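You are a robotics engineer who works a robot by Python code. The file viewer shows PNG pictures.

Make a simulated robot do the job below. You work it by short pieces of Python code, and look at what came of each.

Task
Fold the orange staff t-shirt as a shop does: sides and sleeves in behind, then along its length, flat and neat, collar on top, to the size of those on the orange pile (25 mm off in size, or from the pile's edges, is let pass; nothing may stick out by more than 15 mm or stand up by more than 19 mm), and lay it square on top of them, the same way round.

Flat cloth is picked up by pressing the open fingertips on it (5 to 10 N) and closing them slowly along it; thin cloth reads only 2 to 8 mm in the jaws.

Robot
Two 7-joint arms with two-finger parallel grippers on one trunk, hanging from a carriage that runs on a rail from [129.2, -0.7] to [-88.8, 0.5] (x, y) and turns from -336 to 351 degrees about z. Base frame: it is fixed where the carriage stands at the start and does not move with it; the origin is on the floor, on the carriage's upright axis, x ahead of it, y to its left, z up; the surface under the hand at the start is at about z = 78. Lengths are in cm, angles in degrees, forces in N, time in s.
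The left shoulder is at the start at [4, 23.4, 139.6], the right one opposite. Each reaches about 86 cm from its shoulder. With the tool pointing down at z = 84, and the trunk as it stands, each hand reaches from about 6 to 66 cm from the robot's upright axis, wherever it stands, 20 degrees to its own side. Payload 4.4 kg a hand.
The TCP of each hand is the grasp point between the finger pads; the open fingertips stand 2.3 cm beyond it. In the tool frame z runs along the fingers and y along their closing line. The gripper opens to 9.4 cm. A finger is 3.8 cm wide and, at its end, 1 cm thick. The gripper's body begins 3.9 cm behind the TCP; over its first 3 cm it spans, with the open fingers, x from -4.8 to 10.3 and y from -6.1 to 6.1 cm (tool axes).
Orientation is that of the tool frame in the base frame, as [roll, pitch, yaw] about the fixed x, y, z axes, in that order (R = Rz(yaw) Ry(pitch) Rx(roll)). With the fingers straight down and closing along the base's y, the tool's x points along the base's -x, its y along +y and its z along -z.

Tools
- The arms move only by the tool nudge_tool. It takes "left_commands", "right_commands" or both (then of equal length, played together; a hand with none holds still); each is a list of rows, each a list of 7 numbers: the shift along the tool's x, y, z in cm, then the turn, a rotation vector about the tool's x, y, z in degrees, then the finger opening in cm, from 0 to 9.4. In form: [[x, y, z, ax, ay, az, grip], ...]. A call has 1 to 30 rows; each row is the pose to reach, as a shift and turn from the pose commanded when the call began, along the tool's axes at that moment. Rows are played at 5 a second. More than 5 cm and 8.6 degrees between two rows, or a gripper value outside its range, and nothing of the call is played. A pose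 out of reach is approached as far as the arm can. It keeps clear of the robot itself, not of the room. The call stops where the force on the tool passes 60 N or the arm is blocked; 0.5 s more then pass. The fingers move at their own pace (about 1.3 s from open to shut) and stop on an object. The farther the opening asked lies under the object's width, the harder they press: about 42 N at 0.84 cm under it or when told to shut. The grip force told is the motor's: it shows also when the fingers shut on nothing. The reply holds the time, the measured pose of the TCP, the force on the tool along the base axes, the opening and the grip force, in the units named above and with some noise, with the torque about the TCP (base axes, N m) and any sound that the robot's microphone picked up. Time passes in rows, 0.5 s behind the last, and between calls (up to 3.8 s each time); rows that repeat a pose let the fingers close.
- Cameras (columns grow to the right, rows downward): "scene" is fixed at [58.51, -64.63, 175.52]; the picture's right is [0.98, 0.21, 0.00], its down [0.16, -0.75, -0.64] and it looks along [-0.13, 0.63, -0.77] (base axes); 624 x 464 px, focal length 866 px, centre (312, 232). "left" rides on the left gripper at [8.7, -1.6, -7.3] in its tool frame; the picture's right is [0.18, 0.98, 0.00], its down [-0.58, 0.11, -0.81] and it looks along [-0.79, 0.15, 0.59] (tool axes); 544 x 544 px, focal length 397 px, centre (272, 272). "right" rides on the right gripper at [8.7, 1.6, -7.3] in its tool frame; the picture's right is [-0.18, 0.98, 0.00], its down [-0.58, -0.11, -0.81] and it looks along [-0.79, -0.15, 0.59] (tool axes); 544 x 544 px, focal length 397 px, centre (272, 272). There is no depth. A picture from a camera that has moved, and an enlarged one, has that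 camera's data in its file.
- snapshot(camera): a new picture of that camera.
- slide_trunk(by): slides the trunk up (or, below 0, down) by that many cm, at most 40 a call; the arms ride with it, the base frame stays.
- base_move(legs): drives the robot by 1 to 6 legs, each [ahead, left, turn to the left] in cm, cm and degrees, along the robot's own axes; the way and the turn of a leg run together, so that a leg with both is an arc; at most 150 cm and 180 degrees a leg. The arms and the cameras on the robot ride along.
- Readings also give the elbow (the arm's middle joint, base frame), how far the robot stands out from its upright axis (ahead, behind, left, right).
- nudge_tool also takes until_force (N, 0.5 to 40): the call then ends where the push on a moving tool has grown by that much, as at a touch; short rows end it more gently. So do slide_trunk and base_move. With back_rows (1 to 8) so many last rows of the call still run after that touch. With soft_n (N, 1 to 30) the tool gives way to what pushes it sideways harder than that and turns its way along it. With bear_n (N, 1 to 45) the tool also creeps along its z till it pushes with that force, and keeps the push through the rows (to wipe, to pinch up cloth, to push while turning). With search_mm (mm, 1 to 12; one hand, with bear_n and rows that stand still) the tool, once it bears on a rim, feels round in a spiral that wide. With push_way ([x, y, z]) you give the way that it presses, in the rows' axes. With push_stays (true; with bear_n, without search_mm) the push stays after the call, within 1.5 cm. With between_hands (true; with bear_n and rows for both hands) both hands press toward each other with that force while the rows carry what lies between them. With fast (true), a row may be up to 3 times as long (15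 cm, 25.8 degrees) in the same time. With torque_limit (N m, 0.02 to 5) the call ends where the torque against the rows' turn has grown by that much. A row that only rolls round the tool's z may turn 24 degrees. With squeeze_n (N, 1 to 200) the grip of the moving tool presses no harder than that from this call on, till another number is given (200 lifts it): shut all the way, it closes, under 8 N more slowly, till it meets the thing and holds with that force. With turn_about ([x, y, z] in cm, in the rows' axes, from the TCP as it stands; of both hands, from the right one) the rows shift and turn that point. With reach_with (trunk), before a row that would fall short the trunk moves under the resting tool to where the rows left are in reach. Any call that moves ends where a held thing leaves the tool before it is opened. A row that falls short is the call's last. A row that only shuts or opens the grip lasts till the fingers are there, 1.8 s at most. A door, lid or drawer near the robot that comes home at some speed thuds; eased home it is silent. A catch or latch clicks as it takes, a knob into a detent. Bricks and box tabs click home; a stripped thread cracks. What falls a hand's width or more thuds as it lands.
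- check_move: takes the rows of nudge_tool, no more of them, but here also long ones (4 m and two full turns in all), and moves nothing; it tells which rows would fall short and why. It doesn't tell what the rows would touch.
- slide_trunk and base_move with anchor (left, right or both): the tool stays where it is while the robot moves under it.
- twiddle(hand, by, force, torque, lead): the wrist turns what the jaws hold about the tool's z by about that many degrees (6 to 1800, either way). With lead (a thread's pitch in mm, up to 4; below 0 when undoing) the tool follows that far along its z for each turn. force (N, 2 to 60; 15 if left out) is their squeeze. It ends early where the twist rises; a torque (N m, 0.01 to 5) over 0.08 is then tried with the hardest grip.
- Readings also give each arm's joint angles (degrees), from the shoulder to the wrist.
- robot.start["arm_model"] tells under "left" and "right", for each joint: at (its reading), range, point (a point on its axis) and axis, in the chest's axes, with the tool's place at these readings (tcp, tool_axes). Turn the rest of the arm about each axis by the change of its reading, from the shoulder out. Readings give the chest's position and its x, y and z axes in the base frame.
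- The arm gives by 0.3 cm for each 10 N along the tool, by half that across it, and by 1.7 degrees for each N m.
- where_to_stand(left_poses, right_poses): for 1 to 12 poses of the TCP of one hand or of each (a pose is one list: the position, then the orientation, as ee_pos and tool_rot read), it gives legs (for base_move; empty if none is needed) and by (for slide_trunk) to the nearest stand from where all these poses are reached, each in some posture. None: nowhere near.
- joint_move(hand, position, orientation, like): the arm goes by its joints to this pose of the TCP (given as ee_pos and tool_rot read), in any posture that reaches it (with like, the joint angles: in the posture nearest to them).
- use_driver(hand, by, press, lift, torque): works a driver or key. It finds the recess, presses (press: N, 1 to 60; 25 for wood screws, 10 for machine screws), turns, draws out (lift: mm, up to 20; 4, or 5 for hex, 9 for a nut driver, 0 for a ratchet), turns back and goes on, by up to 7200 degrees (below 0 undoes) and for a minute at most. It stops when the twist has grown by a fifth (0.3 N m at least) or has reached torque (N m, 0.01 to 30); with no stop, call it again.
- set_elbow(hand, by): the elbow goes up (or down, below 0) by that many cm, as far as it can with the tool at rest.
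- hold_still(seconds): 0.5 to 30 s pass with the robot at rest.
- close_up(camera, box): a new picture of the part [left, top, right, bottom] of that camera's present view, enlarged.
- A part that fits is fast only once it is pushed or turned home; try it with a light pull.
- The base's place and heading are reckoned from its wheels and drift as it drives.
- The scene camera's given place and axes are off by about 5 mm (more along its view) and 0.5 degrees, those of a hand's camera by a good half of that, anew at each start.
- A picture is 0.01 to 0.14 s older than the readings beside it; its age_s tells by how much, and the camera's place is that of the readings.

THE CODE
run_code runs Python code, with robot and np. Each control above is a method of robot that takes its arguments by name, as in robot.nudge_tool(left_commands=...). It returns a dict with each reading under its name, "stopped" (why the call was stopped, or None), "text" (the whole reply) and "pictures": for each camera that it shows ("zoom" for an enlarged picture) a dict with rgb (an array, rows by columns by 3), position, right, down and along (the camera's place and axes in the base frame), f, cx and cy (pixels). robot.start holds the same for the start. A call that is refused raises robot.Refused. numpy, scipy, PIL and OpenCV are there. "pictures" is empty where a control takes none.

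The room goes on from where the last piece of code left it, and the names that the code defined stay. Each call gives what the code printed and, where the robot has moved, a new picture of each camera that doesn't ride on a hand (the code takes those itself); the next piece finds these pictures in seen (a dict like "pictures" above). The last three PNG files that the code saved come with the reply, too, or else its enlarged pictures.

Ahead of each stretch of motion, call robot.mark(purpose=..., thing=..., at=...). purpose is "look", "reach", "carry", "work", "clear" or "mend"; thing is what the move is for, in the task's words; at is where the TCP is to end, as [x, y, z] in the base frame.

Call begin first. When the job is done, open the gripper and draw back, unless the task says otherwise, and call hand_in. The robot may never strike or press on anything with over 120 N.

Request:
begin()

```text
The code runs in /workdir/runs/start0.
time: 0.0
left_ee_pos: [57.32, 24.04, 110.37]
left_tool_rot: [180.0, 0.1, -180.0]
left_ft_force: [0.0, 0.0, 0.0]
left_ft_torque: [0.0, 0.0, 0.0]
left_width: 9.4
left_grasp_force: 0.2
left_joint angles: [42.1, 23.8, -30.0, 87.8, 40.5, -113.8, 28.9]
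left_elbow: [29.4, 37.1, 115.6]
right_ee_pos: [42.58, -14.09, 104.33]
right_tool_rot: [180.0, 0.0, -179.9]
right_ft_force: [0.0, 0.0, 0.0]
right_ft_torque: [0.0, 0.0, 0.0]
right_width: 9.4
right_grasp_force: 0.0
right_joint angles: [38.6, 33.0, -57.9, 113.0, 50.8, -103.2, 62.9]
right_elbow: [25.8, -41.6, 115.0]
trunk travel left (down, up): [-53.3, 23.7]
robot x, y, heading: [-0.37, -0.11, -0.1]
stands out: [63.0, 9.0, 45.0, 49.0]
chest position: [0.0, 0.0, 139.64]
chest axes: [[1.0, 0.0, 0.0], [0.0, 1.0, 0.0], [0.0, 0.0, 1.0]]
at 0 s; pictures: scene
```

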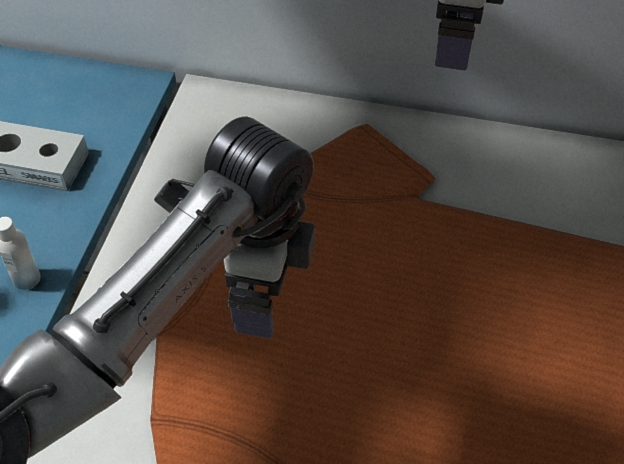

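```python
from PIL import Image
import json
print({k:(v if k!='pictures' else list(v.keys())) for k,v in robot.start.items() if k not in('text',)})
P={}
for c in ['left','right','scene']:
    r=robot.snapshot(camera=c)
    p=r['pictures'][c]; P[c]=p
    Image.fromarray(p['rgb']).resize((p['rgb'].shape[1]*2,p['rgb'].shape[0]*2),Image.LANCZOS).save(f'{c}.png')
    print(c,{k:v for k,v in p.items() if k!='rgb'})
```

```text
{'stopped': None, 'time': 0.0, 'left_ee_pos': [57.32, 24.04, 110.37], 'left_tool_rot': [180.0, 0.1, -180.0], 'left_ft_force': [0.0, 0.0, 0.0], 'left_ft_torque': [0.0, 0.0, 0.0], 'left_width': 9.4, 'left_grasp_force': 0.2, 'left_joint angles': [42.1, 23.8, -30.0, 87.8, 40.5, -113.8, 28.9], 'left_elbow': [29.4, 37.1, 115.6], 'right_ee_pos': [42.58, -14.09, 104.33], 'right_tool_rot': [180.0, 0.0, -179.9], 'right_ft_force': [0.0, 0.0, 0.0], 'right_ft_torque': [0.0, 0.0, 0.0], 'right_width': 9.4, 'right_grasp_force': 0.0, 'right_joint angles': [38.6, 33.0, -57.9, 113.0, 50.8, -103.2, 62.9], 'right_elbow': [25.8, -41.6, 115.0], 'trunk travel left (down, up)': [-53.3, 23.7], 'robot x, y, heading': [-0.37, -0.11, -0.1], 'stands out': [63.0, 9.0, 45.0, 49.0], 'chest position': [0.0, 0.0, 139.64], 'chest axes': [[1.0, 0.0, 0.0], [0.0, 1.0, 0.0], [0.0, 0.0, 1.0]], 'pictures': ['scene', 'right', 'left'], 'arm_model': {'left': {'at': [42.1, 23.76, -29.96, 87.81, 40.47, -113.81, 28.89], 'range': [[-66.0, 170.0], [-23.0, 147.0], [-147.0, 147.0], [2.0, 144.0], [-164.0, 164.0], [-115.0, 115.0], [-172.0, 172.0]], 'point': [[4.0, 16.14, 0.0], [4.0, 23.44, 0.0], [10.89, 27.96, -7.63], [29.41, 37.09, -24.08], [39.57, 33.81, -22.03], [57.3, 24.04, -13.07], [57.3, 24.04, -18.57]], 'axis': [[0.0, -1.0, 0.0], [0.742, 0.0, 0.6704], [-0.6136, -0.4029, 0.6791], [-0.1366, -0.7929,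 -0.5938], [-0.8006, 0.4413, -0.4052], [-0.4825, -0.8759, -0.0006], [-0.0017, 0.0002, 1.0]], 'slides': [False, False, False, False, False, False, False], 'tcp': [57.32, 24.04, -29.27], 'tool_axes': [[-1.0, -0.0007, -0.0017], [-0.0007, 1.0, -0.0002], [0.0017, -0.0002, -1.0]]}, 'right': {'at': [38.61, 32.99, -57.93, 112.99, 50.79, -103.23, 62.87], 'range': [[-66.0, 170.0], [-23.0, 147.0], [-147.0, 147.0], [2.0, 144.0], [-164.0, 164.0], [-115.0, 115.0], [-172.0, 172.0]], 'point': [[4.0, -16.14, 0.0], [4.0, -23.43, 0.0], [9.88, -29.55, -7.36], [25.8, -41.61, -24.63], [32.77, -33.28, -24.17], [42.57, -14.09, -19.1], [42.58, -14.09, -24.6]], 'axis': [[0.0, -1.0, 0.0], [-0.7814, 0.0, -0.624], [0.5234, -0.5446, -0.6554], [0.4817, -0.4454, 0.7547], [0.4427, 0.8669, 0.229], [0.8905, -0.4549, 0.0007], [0.0007, -0.0002, -1.0]], 'slides': [False, False, False, False, False, False, False], 'tcp': [42.58, -14.09, -35.3], 'tool_axes': [[-1.0, -0.0012, -0.0007], [-0.0012, 1.0, -0.0002], [0.0007, -0.0002, -1.0]]}}}
left {'position': array([ 48.64,  22.36, 117.62]), 'right': array([-1.833e-01,  9.831e-01,  3.000e-04]), 'down': array([0.5817, 0.1082, 0.8063]), 'along': array([ 0.7925,  0.148 , -0.5916]), 'f': 397.3, 'cx': 272.0, 'cy': 272.0, 'age_s': 0.109}
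right {'position': array([ 33.81, -12.46, 111.65]), 'right': array([ 0.1844,  0.9828, -0.    ]), 'down': array([ 0.5823, -0.1093,  0.8056]), 'along': array([ 0.7918, -0.1485, -0.5924]), 'f': 397.3, 'cx': 272.0, 'cy': 272.0, 'age_s': 0.1}
scene {'position': array([ 58.51, -64.63, 175.52]), 'right': array([0.9785, 0.2062, 0.    ]), 'down': array([ 0.158 , -0.7501, -0.6422]), 'along': array([-0.1324,  0.6284, -0.7666]), 'f': 865.8, 'cx': 312.0, 'cy': 232.0, 'age_s': 0.117}
at 0 s; pictures: left.png, right.png, scene.png
```

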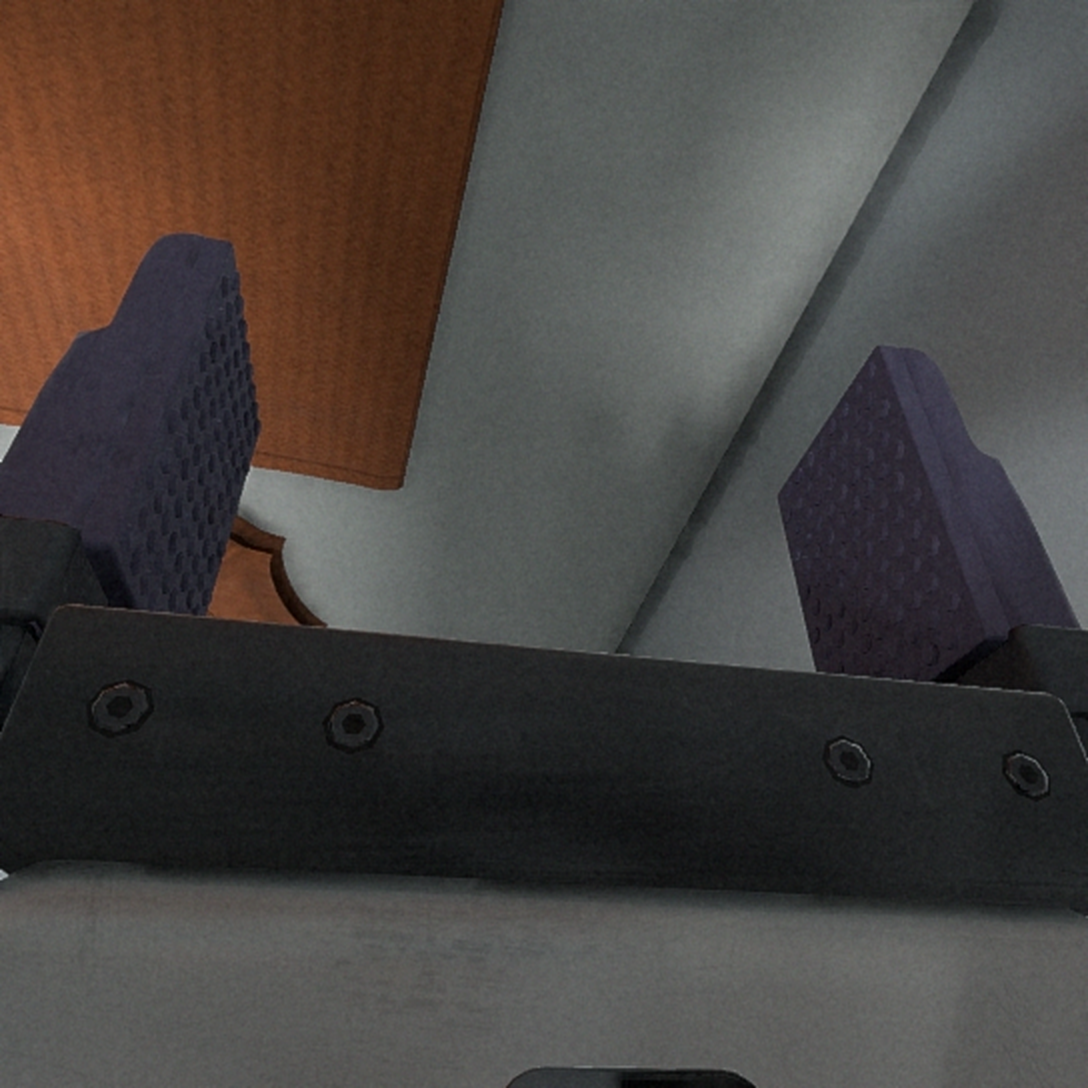

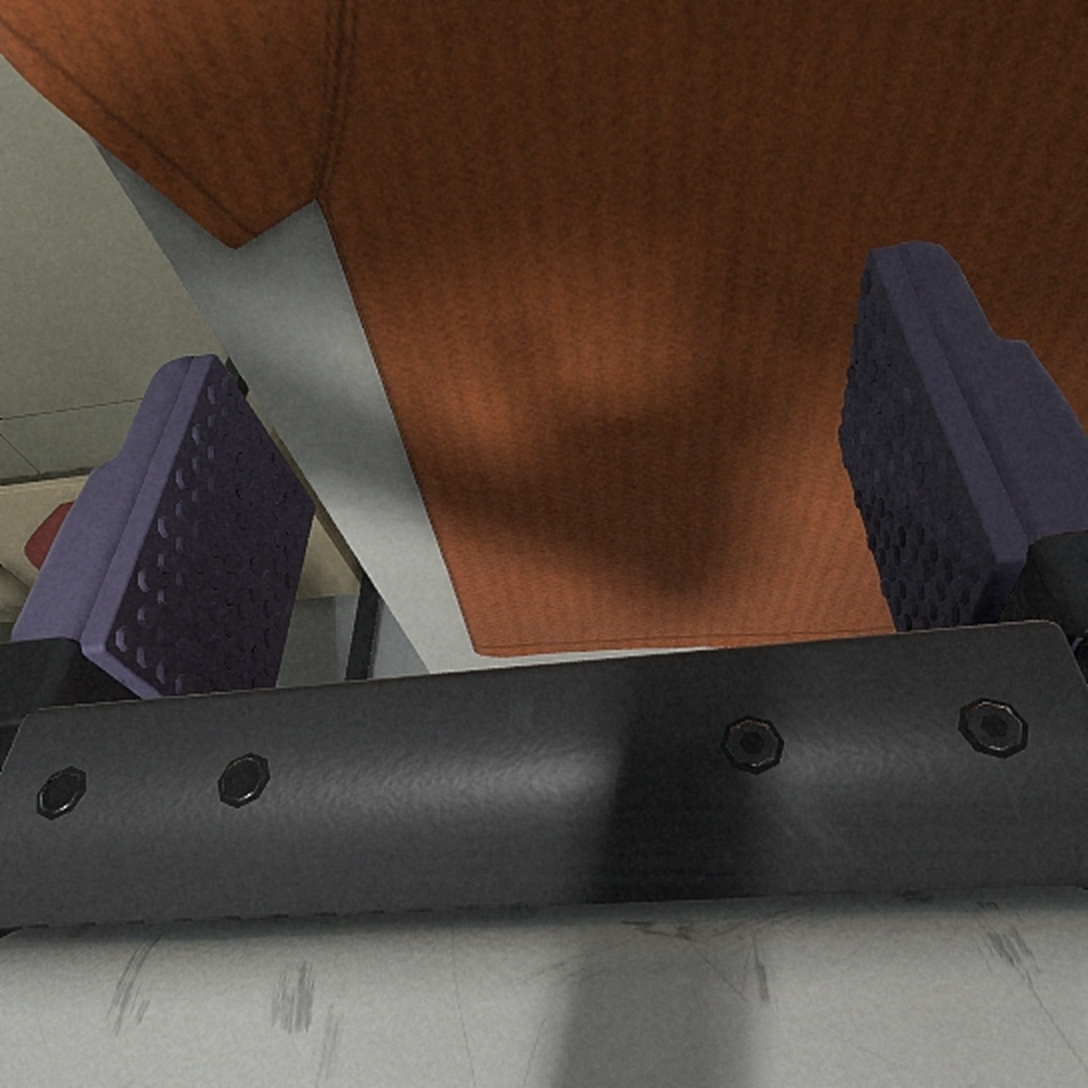

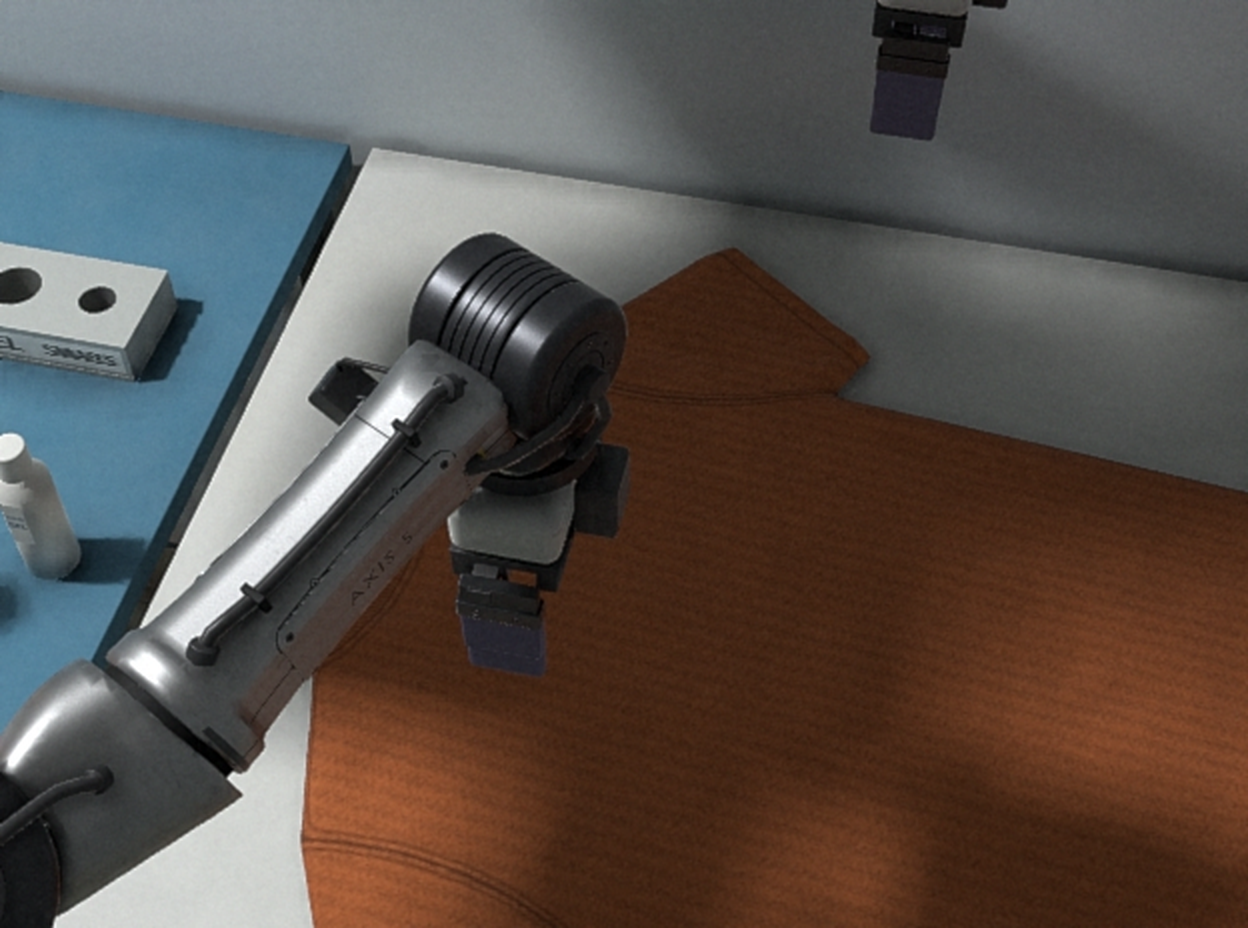

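```python
import cv2
from PIL import ImageDraw
def unproj(p,u,v,z=78.0):
    d=np.array(p['along'])+np.array(p['right'])*(u-p['cx'])/p['f']+np.array(p['down'])*(v-p['cy'])/p['f']
    o=np.array(p['position'],float)
    return o+d*(z-o[2])/d[2]
def proj(p,X):
    X=np.asarray(X,float)-np.array(p['position'])
    a=X@np.array(p['along'])
    return p['cx']+p['f']*(X@np.array(p['right']))/a, p['cy']+p['f']*(X@np.array(p['down']))/a, a
def ortho(p,x0,x1,y0,y1,z=78.0,s=8,grid=10,gain=1.0):
    xs=x0+(np.arange(int((x1-x0)*s))+.5)/s; ys=y1-(np.arange(int((y1-y0)*s))+.5)/s
    X,Y=np.meshgrid(xs,ys)
    u,v,a=proj(p,np.stack([X,Y,np.full_like(X,z)],-1))
    u=np.where(a>0,u,-10)
    im=cv2.remap(p['rgb'],(u-.5).astype('f4'),(v-.5).astype('f4'),cv2.INTER_CUBIC)
    im=np.clip(im.astype(float)*gain,0,255).astype('u1')
    I=Image.fromarray(im)
    if grid:
        d=ImageDraw.Draw(I,'RGBA')
        for x in np.arange(np.ceil(x0/grid)*grid,x1,grid):
            d.line([((x-x0)*s,0),((x-x0)*s,I.size[1])],fill=(0,255,255,70)); d.text(((x-x0)*s+2,2),f'{x:g}',fill=(255,255,0))
        for y in np.arange(np.ceil(y0/grid)*grid,y1,grid):
            d.line([(0,(y1-y)*s),(I.size[0],(y1-y)*s)],fill=(0,255,255,70)); d.text((2,(y1-y)*s+2),f'{y:g}',fill=(255,255,0))
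    return I
for c in P: ortho(P[c],0,160,-60,60,gain=1.3).save(f'o_{c}.png')
```

```text
at 0 s; pictures: o_left.png, o_right.png, o_scene.png
```

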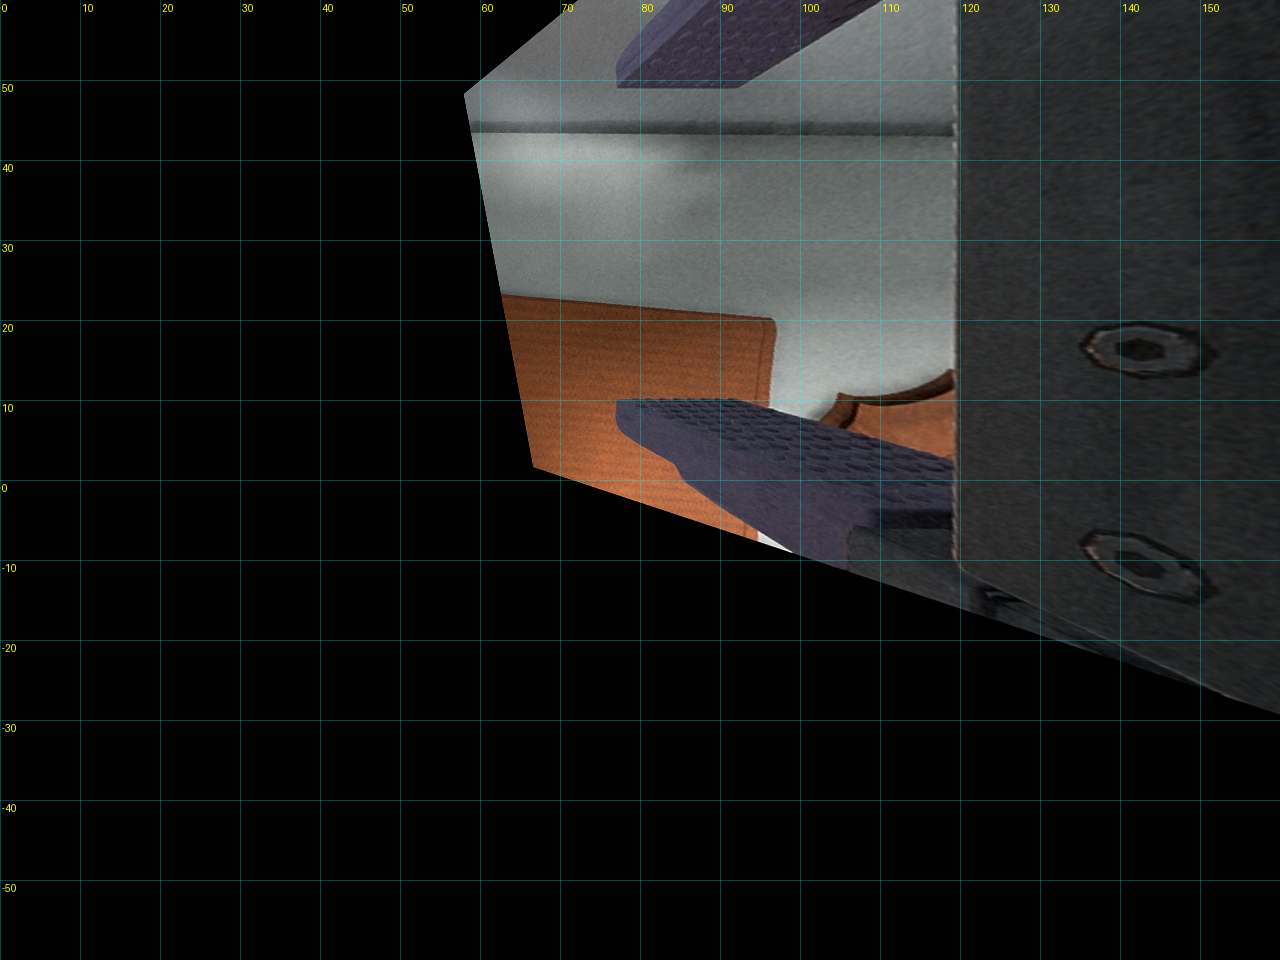

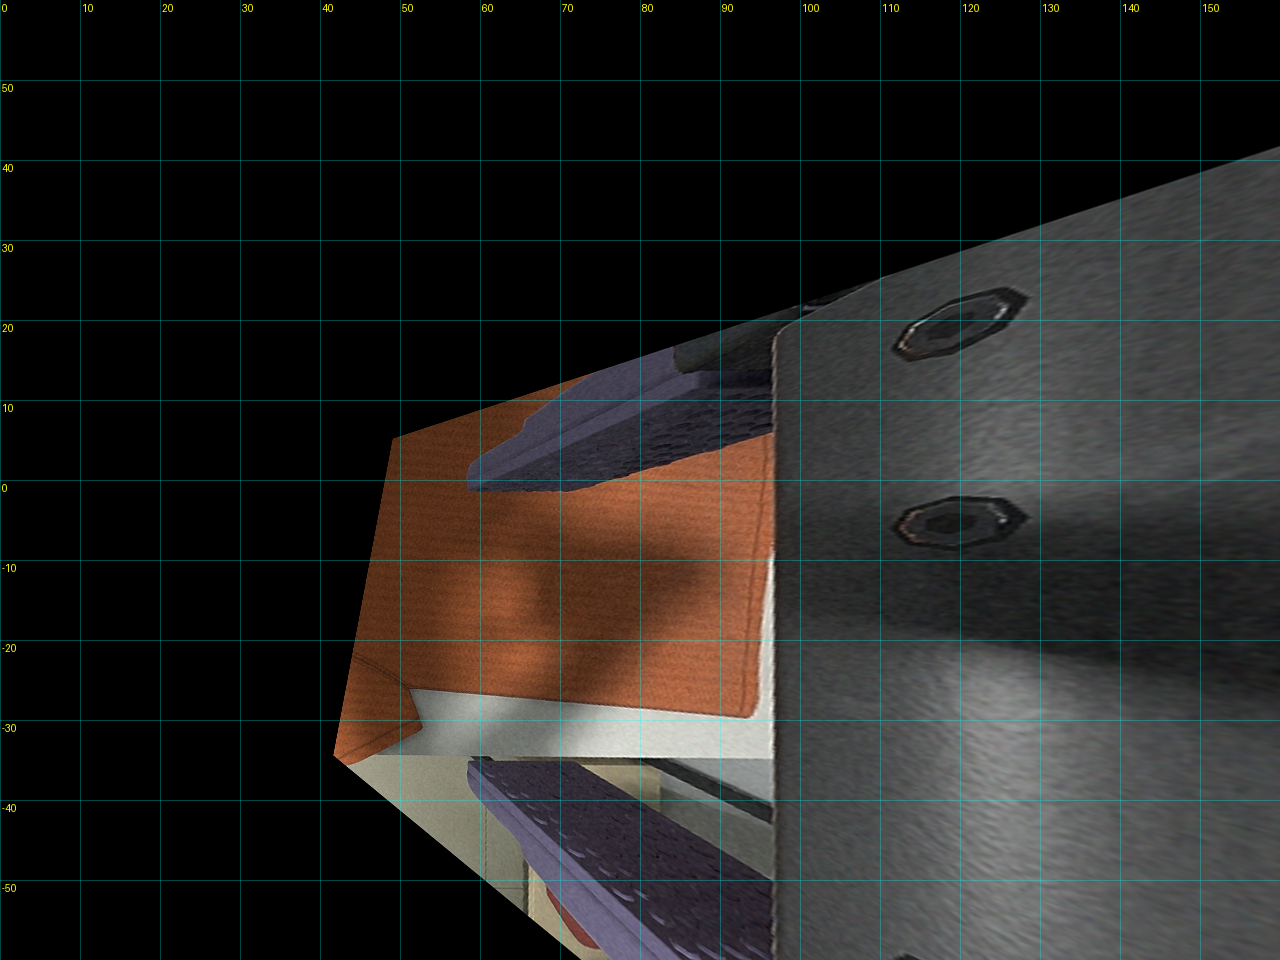

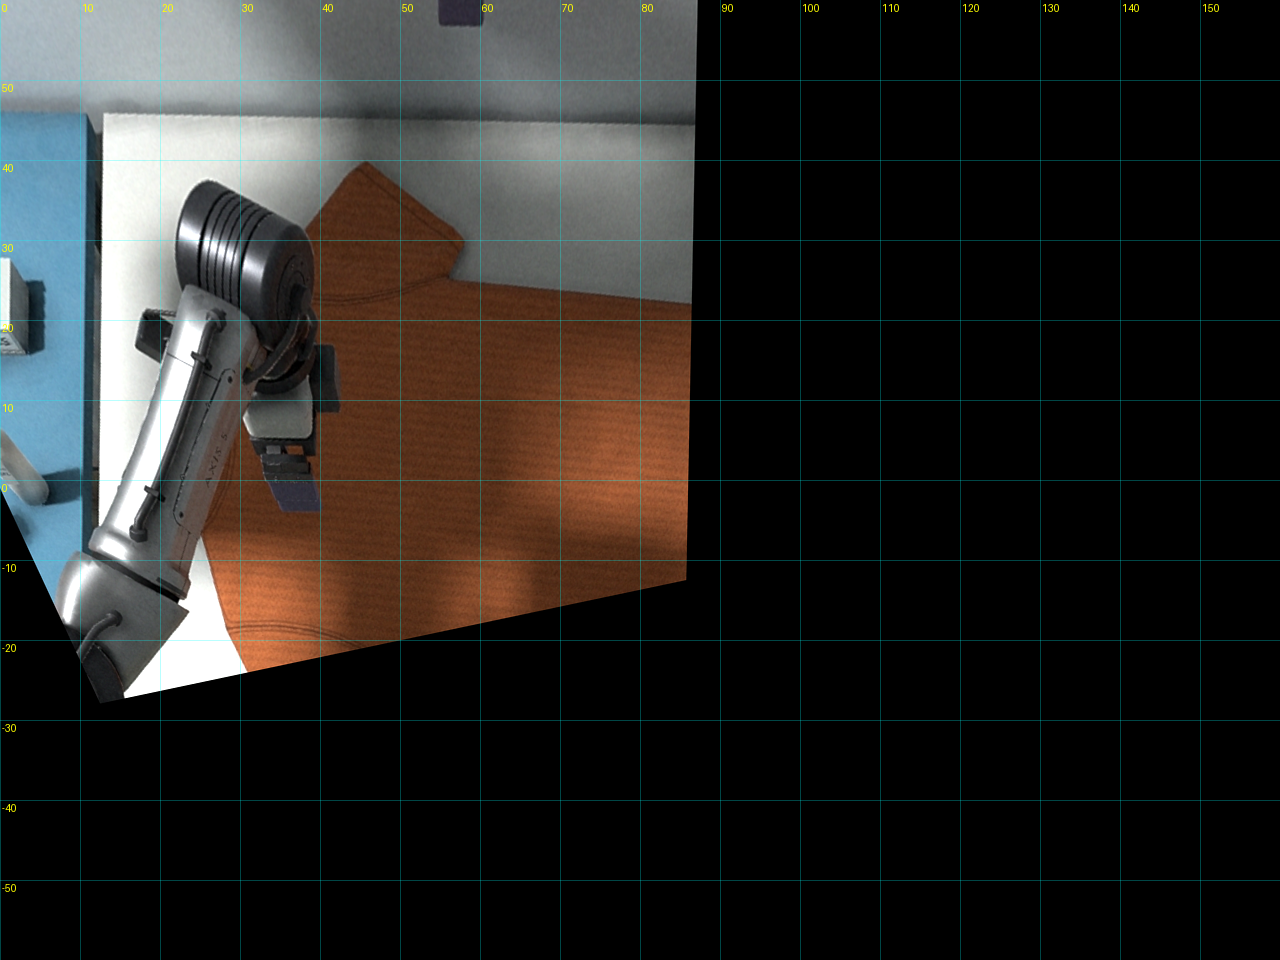

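```python
r=robot.close_up(camera='left',box=[90,220,200,330]); Image.fromarray(np.clip(r['pictures']['zoom']['rgb']*1.5,0,255).astype('u1')).save('z1.png')
r=robot.close_up(camera='scene',box=[130,230,270,370]); Image.fromarray(np.clip(r['pictures']['zoom']['rgb']*1.5,0,255).astype('u1')).save('z2.png')
print({k:v for k,v in r['pictures']['zoom'].items() if k!='rgb'}, r['pictures']['zoom']['rgb'].shape)
```

```text
{'position': array([ 58.51, -64.63, 175.52]), 'right': array([0.9785, 0.2062, 0.    ]), 'down': array([ 0.158 , -0.7501, -0.6422]), 'along': array([-0.1324,  0.6284, -0.7666]), 'f': 2869.6, 'cx': 683.2, 'cy': 6.6, 'age_s': 0.117} (464, 624, 3)
at 0 s; pictures: z1.png, z2.png
```

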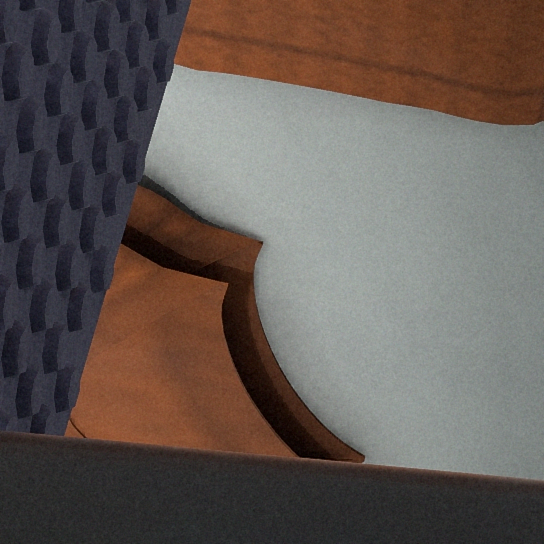

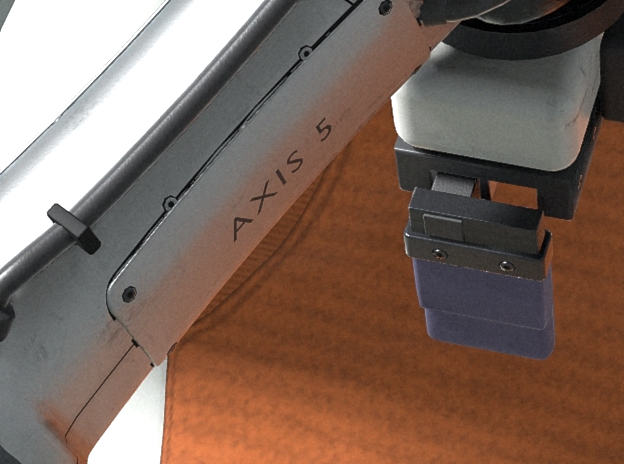

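```python
robot.mark(purpose="look",thing="orange pile",at=[87.3,24,110.4])
r=robot.base_move(legs=[[30,0,0]])
print(r['text'])
def snap(cs=('left','right','scene')):
    out={}
    for c in cs:
        out[c]=robot.snapshot(camera=c)['pictures'][c]
    return out
def big(p,name,gain=1.3,k=2):
    a=np.clip(p['rgb'].astype(float)*gain,0,255).astype('u1')
    Image.fromarray(a).resize((a.shape[1]*k,a.shape[0]*k),Image.LANCZOS).save(name)
P1=snap()
big(P1['left'],'left.png');big(P1['right'],'right.png')
```

```text
time: 2.3
left_ee_pos: [87.31, 24.24, 110.4]
left_tool_rot: [180.0, 0.1, -179.6]
left_ft_force: [0.3, -1.0, 0.5]
left_ft_torque: [-0.03, 0.0, -0.07]
left_width: 9.4
left_grasp_force: 0.0
left_joint angles: [42.1, 23.8, -30.0, 87.8, 40.5, -113.8, 28.9]
left_elbow: [59.3, 37.1, 115.6]
right_ee_pos: [72.82, -13.98, 104.35]
right_tool_rot: [-180.0, 0.1, -179.6]
right_ft_force: [-0.2, 0.3, 0.3]
right_ft_torque: [-0.02, -0.03, -0.06]
right_width: 9.4
right_grasp_force: 0.2
right_joint angles: [38.6, 33.0, -57.9, 113.0, 50.8, -103.2, 62.9]
right_elbow: [56.2, -41.6, 115.0]
trunk travel left (down, up): [-53.3, 23.7]
robot x, y, heading: [30.11, -0.23, 0.4]
stands out: [63.0, 9.0, 45.0, 49.0]
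chest position: [30.14, -0.17, 139.64]
chest axes: [[1.0, 0.0065, 0.0004], [-0.0065, 1.0, 0.0002], [-0.0004, -0.0002, 1.0]]
at 2 s; pictures: scene, left.png, right.png
```

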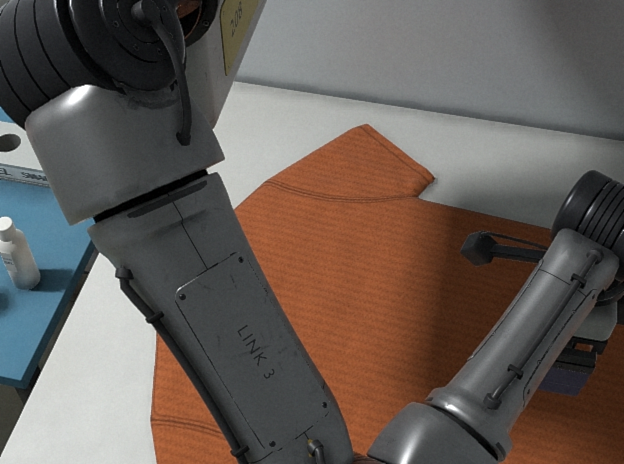

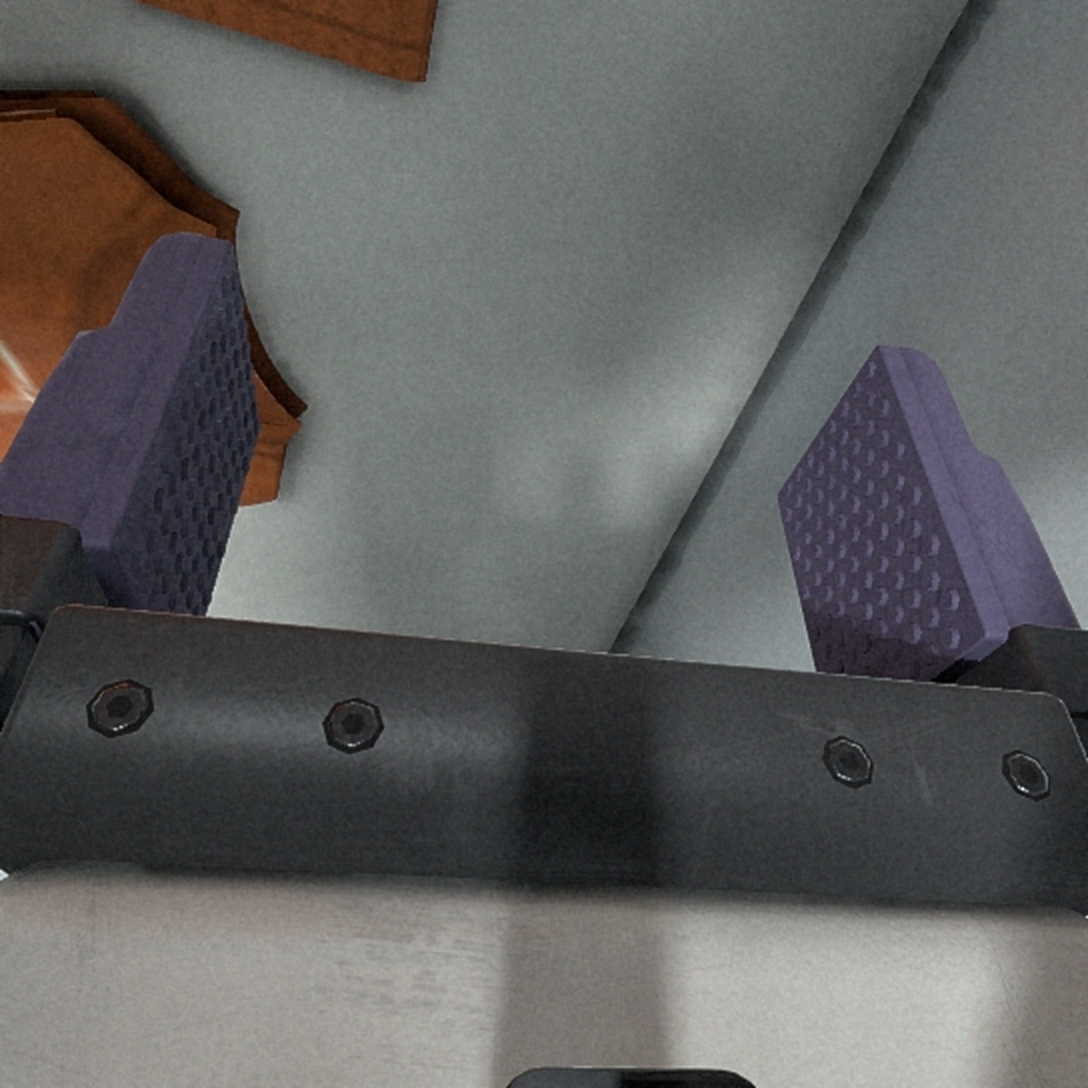

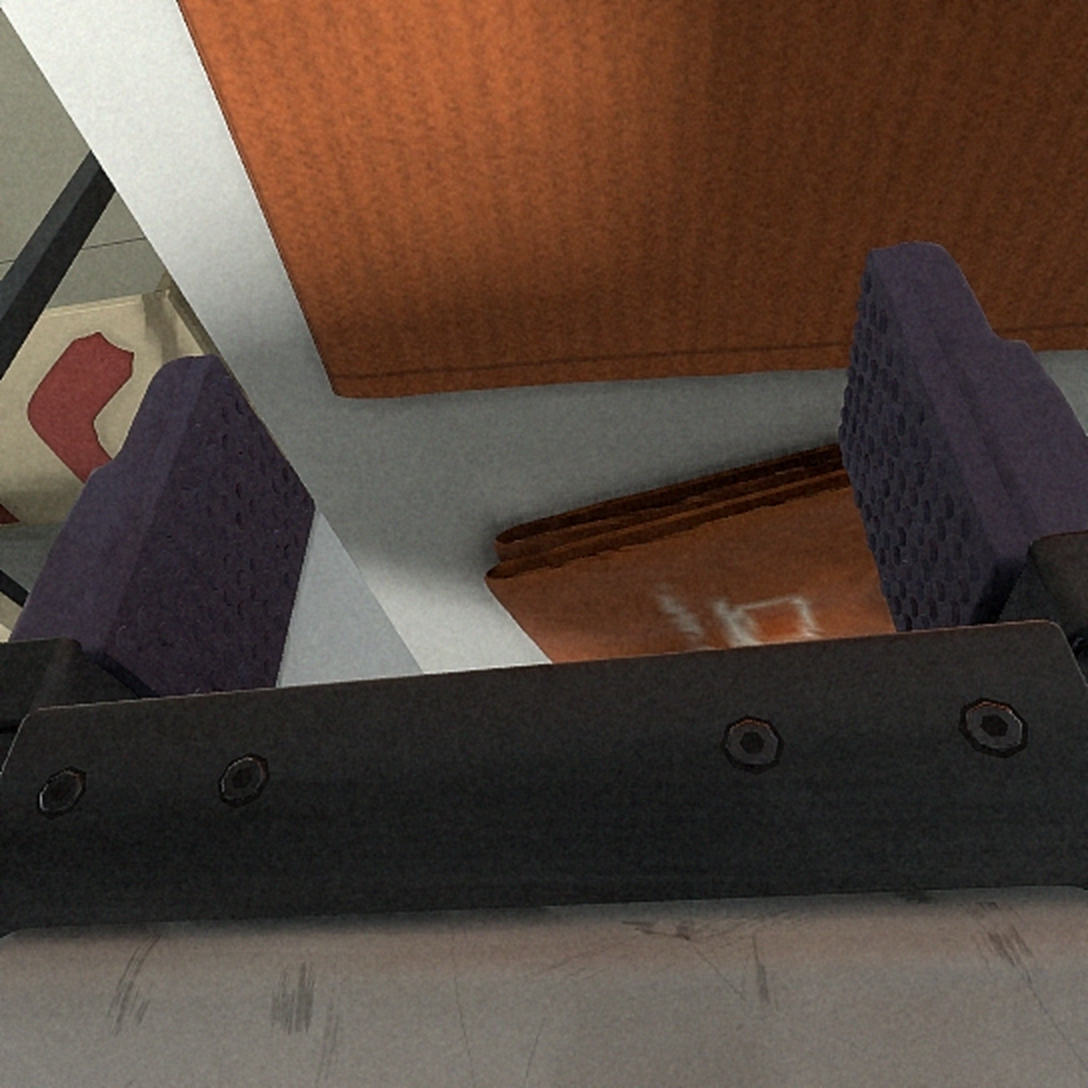

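```python
for c in ['left','right']: ortho(P1[c],70,160,-40,45,z=79,s=11,gain=1.4).save(f'o_{c}.png')
ortho(P1['scene'],10,90,-30,50,s=11,gain=1.2).save('o_scene.png')
```

```text
at 2 s; pictures: o_left.png, o_right.png, o_scene.png
```

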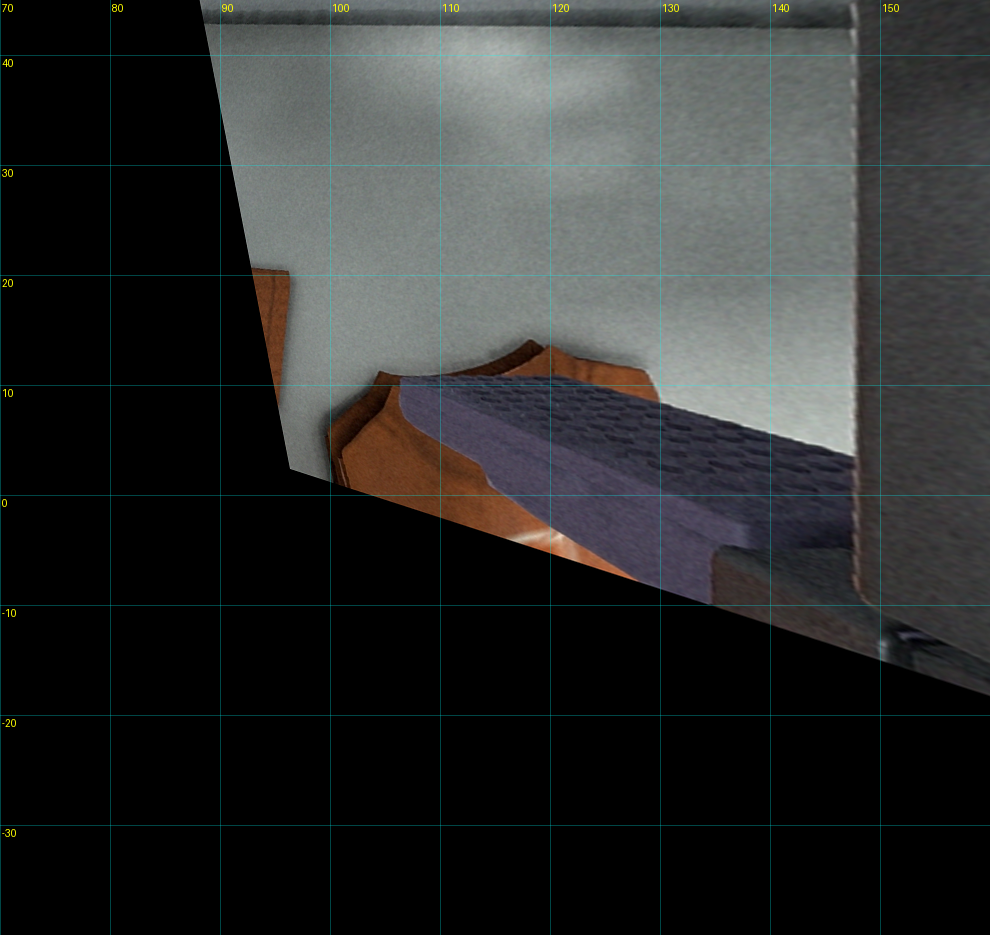

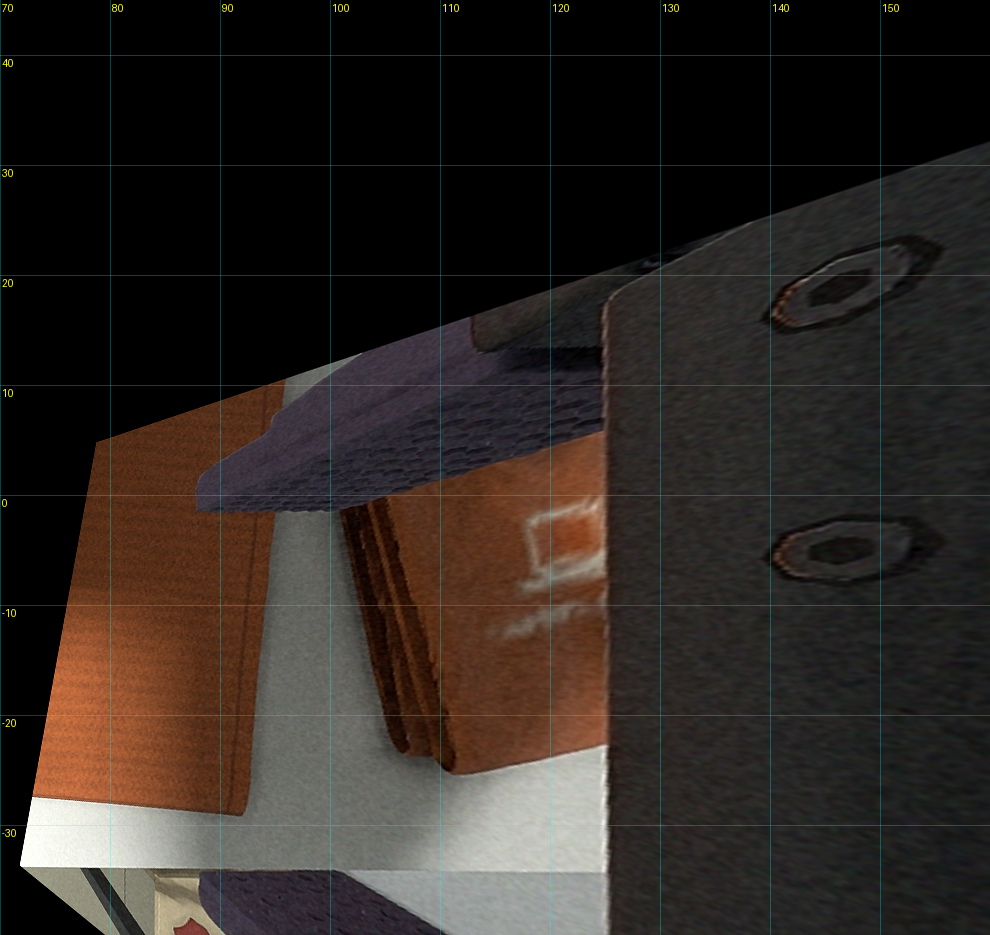

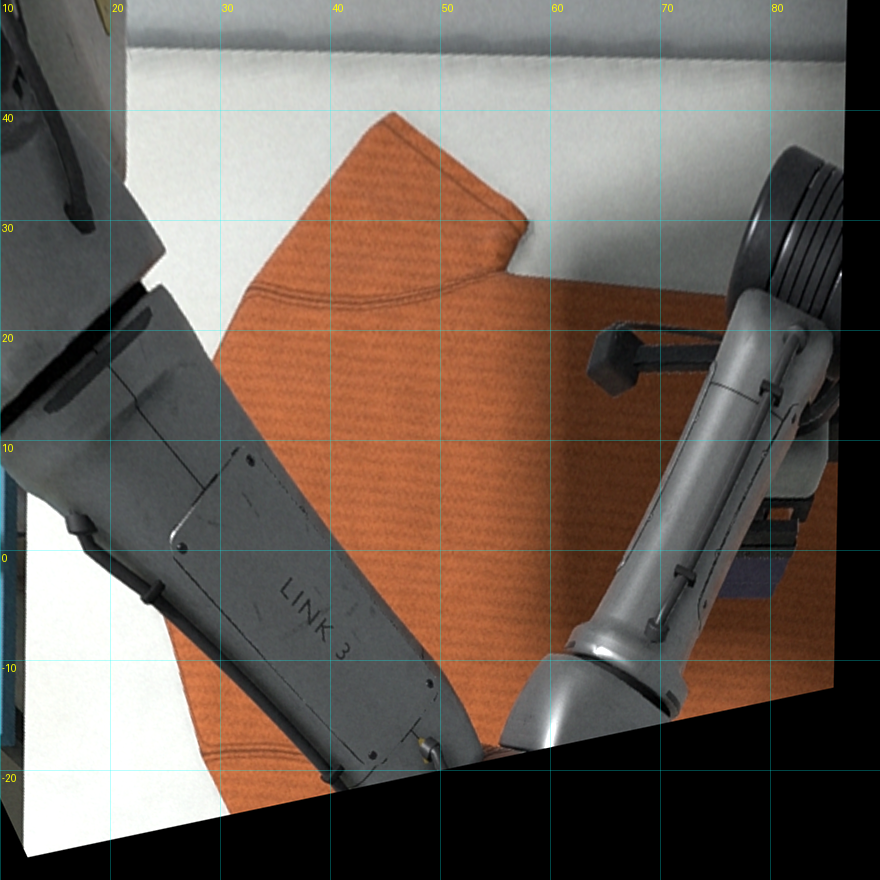

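```python
robot.mark(purpose="look",thing="orange pile",at=[92.5,-2.5,110.4])
r=robot.base_move(legs=[[0,0,-25]])
print(r['text'])
P2=snap()
big(P2['left'],'left.png');big(P2['right'],'right.png')
ortho(P2['left'],85,160,-40,30,z=80,s=13,gain=1.4).save('o_left.png')
```

```text
time: 4.2
left_ee_pos: [92.25, -2.21, 110.37]
left_tool_rot: [-180.0, 0.1, 155.4]
left_ft_force: [0.5, -0.9, 0.0]
left_ft_torque: [0.09, 0.08, -0.09]
left_width: 9.4
left_grasp_force: 0.1
left_joint angles: [42.1, 23.8, -30.0, 87.8, 40.5, -113.8, 28.9]
left_elbow: [72.3, 21.3, 115.6]
right_ee_pos: [62.97, -30.74, 104.33]
right_tool_rot: [-180.0, 0.0, 155.5]
right_ft_force: [-2.4, -0.6, -0.1]
right_ft_torque: [0.05, -0.17, -0.13]
right_width: 9.4
right_grasp_force: 0.0
right_joint angles: [38.6, 33.0, -57.9, 113.0, 50.8, -103.2, 62.9]
right_elbow: [36.2, -48.8, 115.0]
trunk travel left (down, up): [-53.3, 23.7]
robot x, y, heading: [30.41, 0.03, -24.8]
stands out: [63.0, 9.0, 45.0, 50.0]
chest position: [30.12, -0.2, 139.64]
chest axes: [[0.9092, -0.4164, 0.0], [0.4164, 0.9092, -0.0001], [0.0, 0.0001, 1.0]]
at 4 s; pictures: scene, left.png, right.png, o_left.png
```

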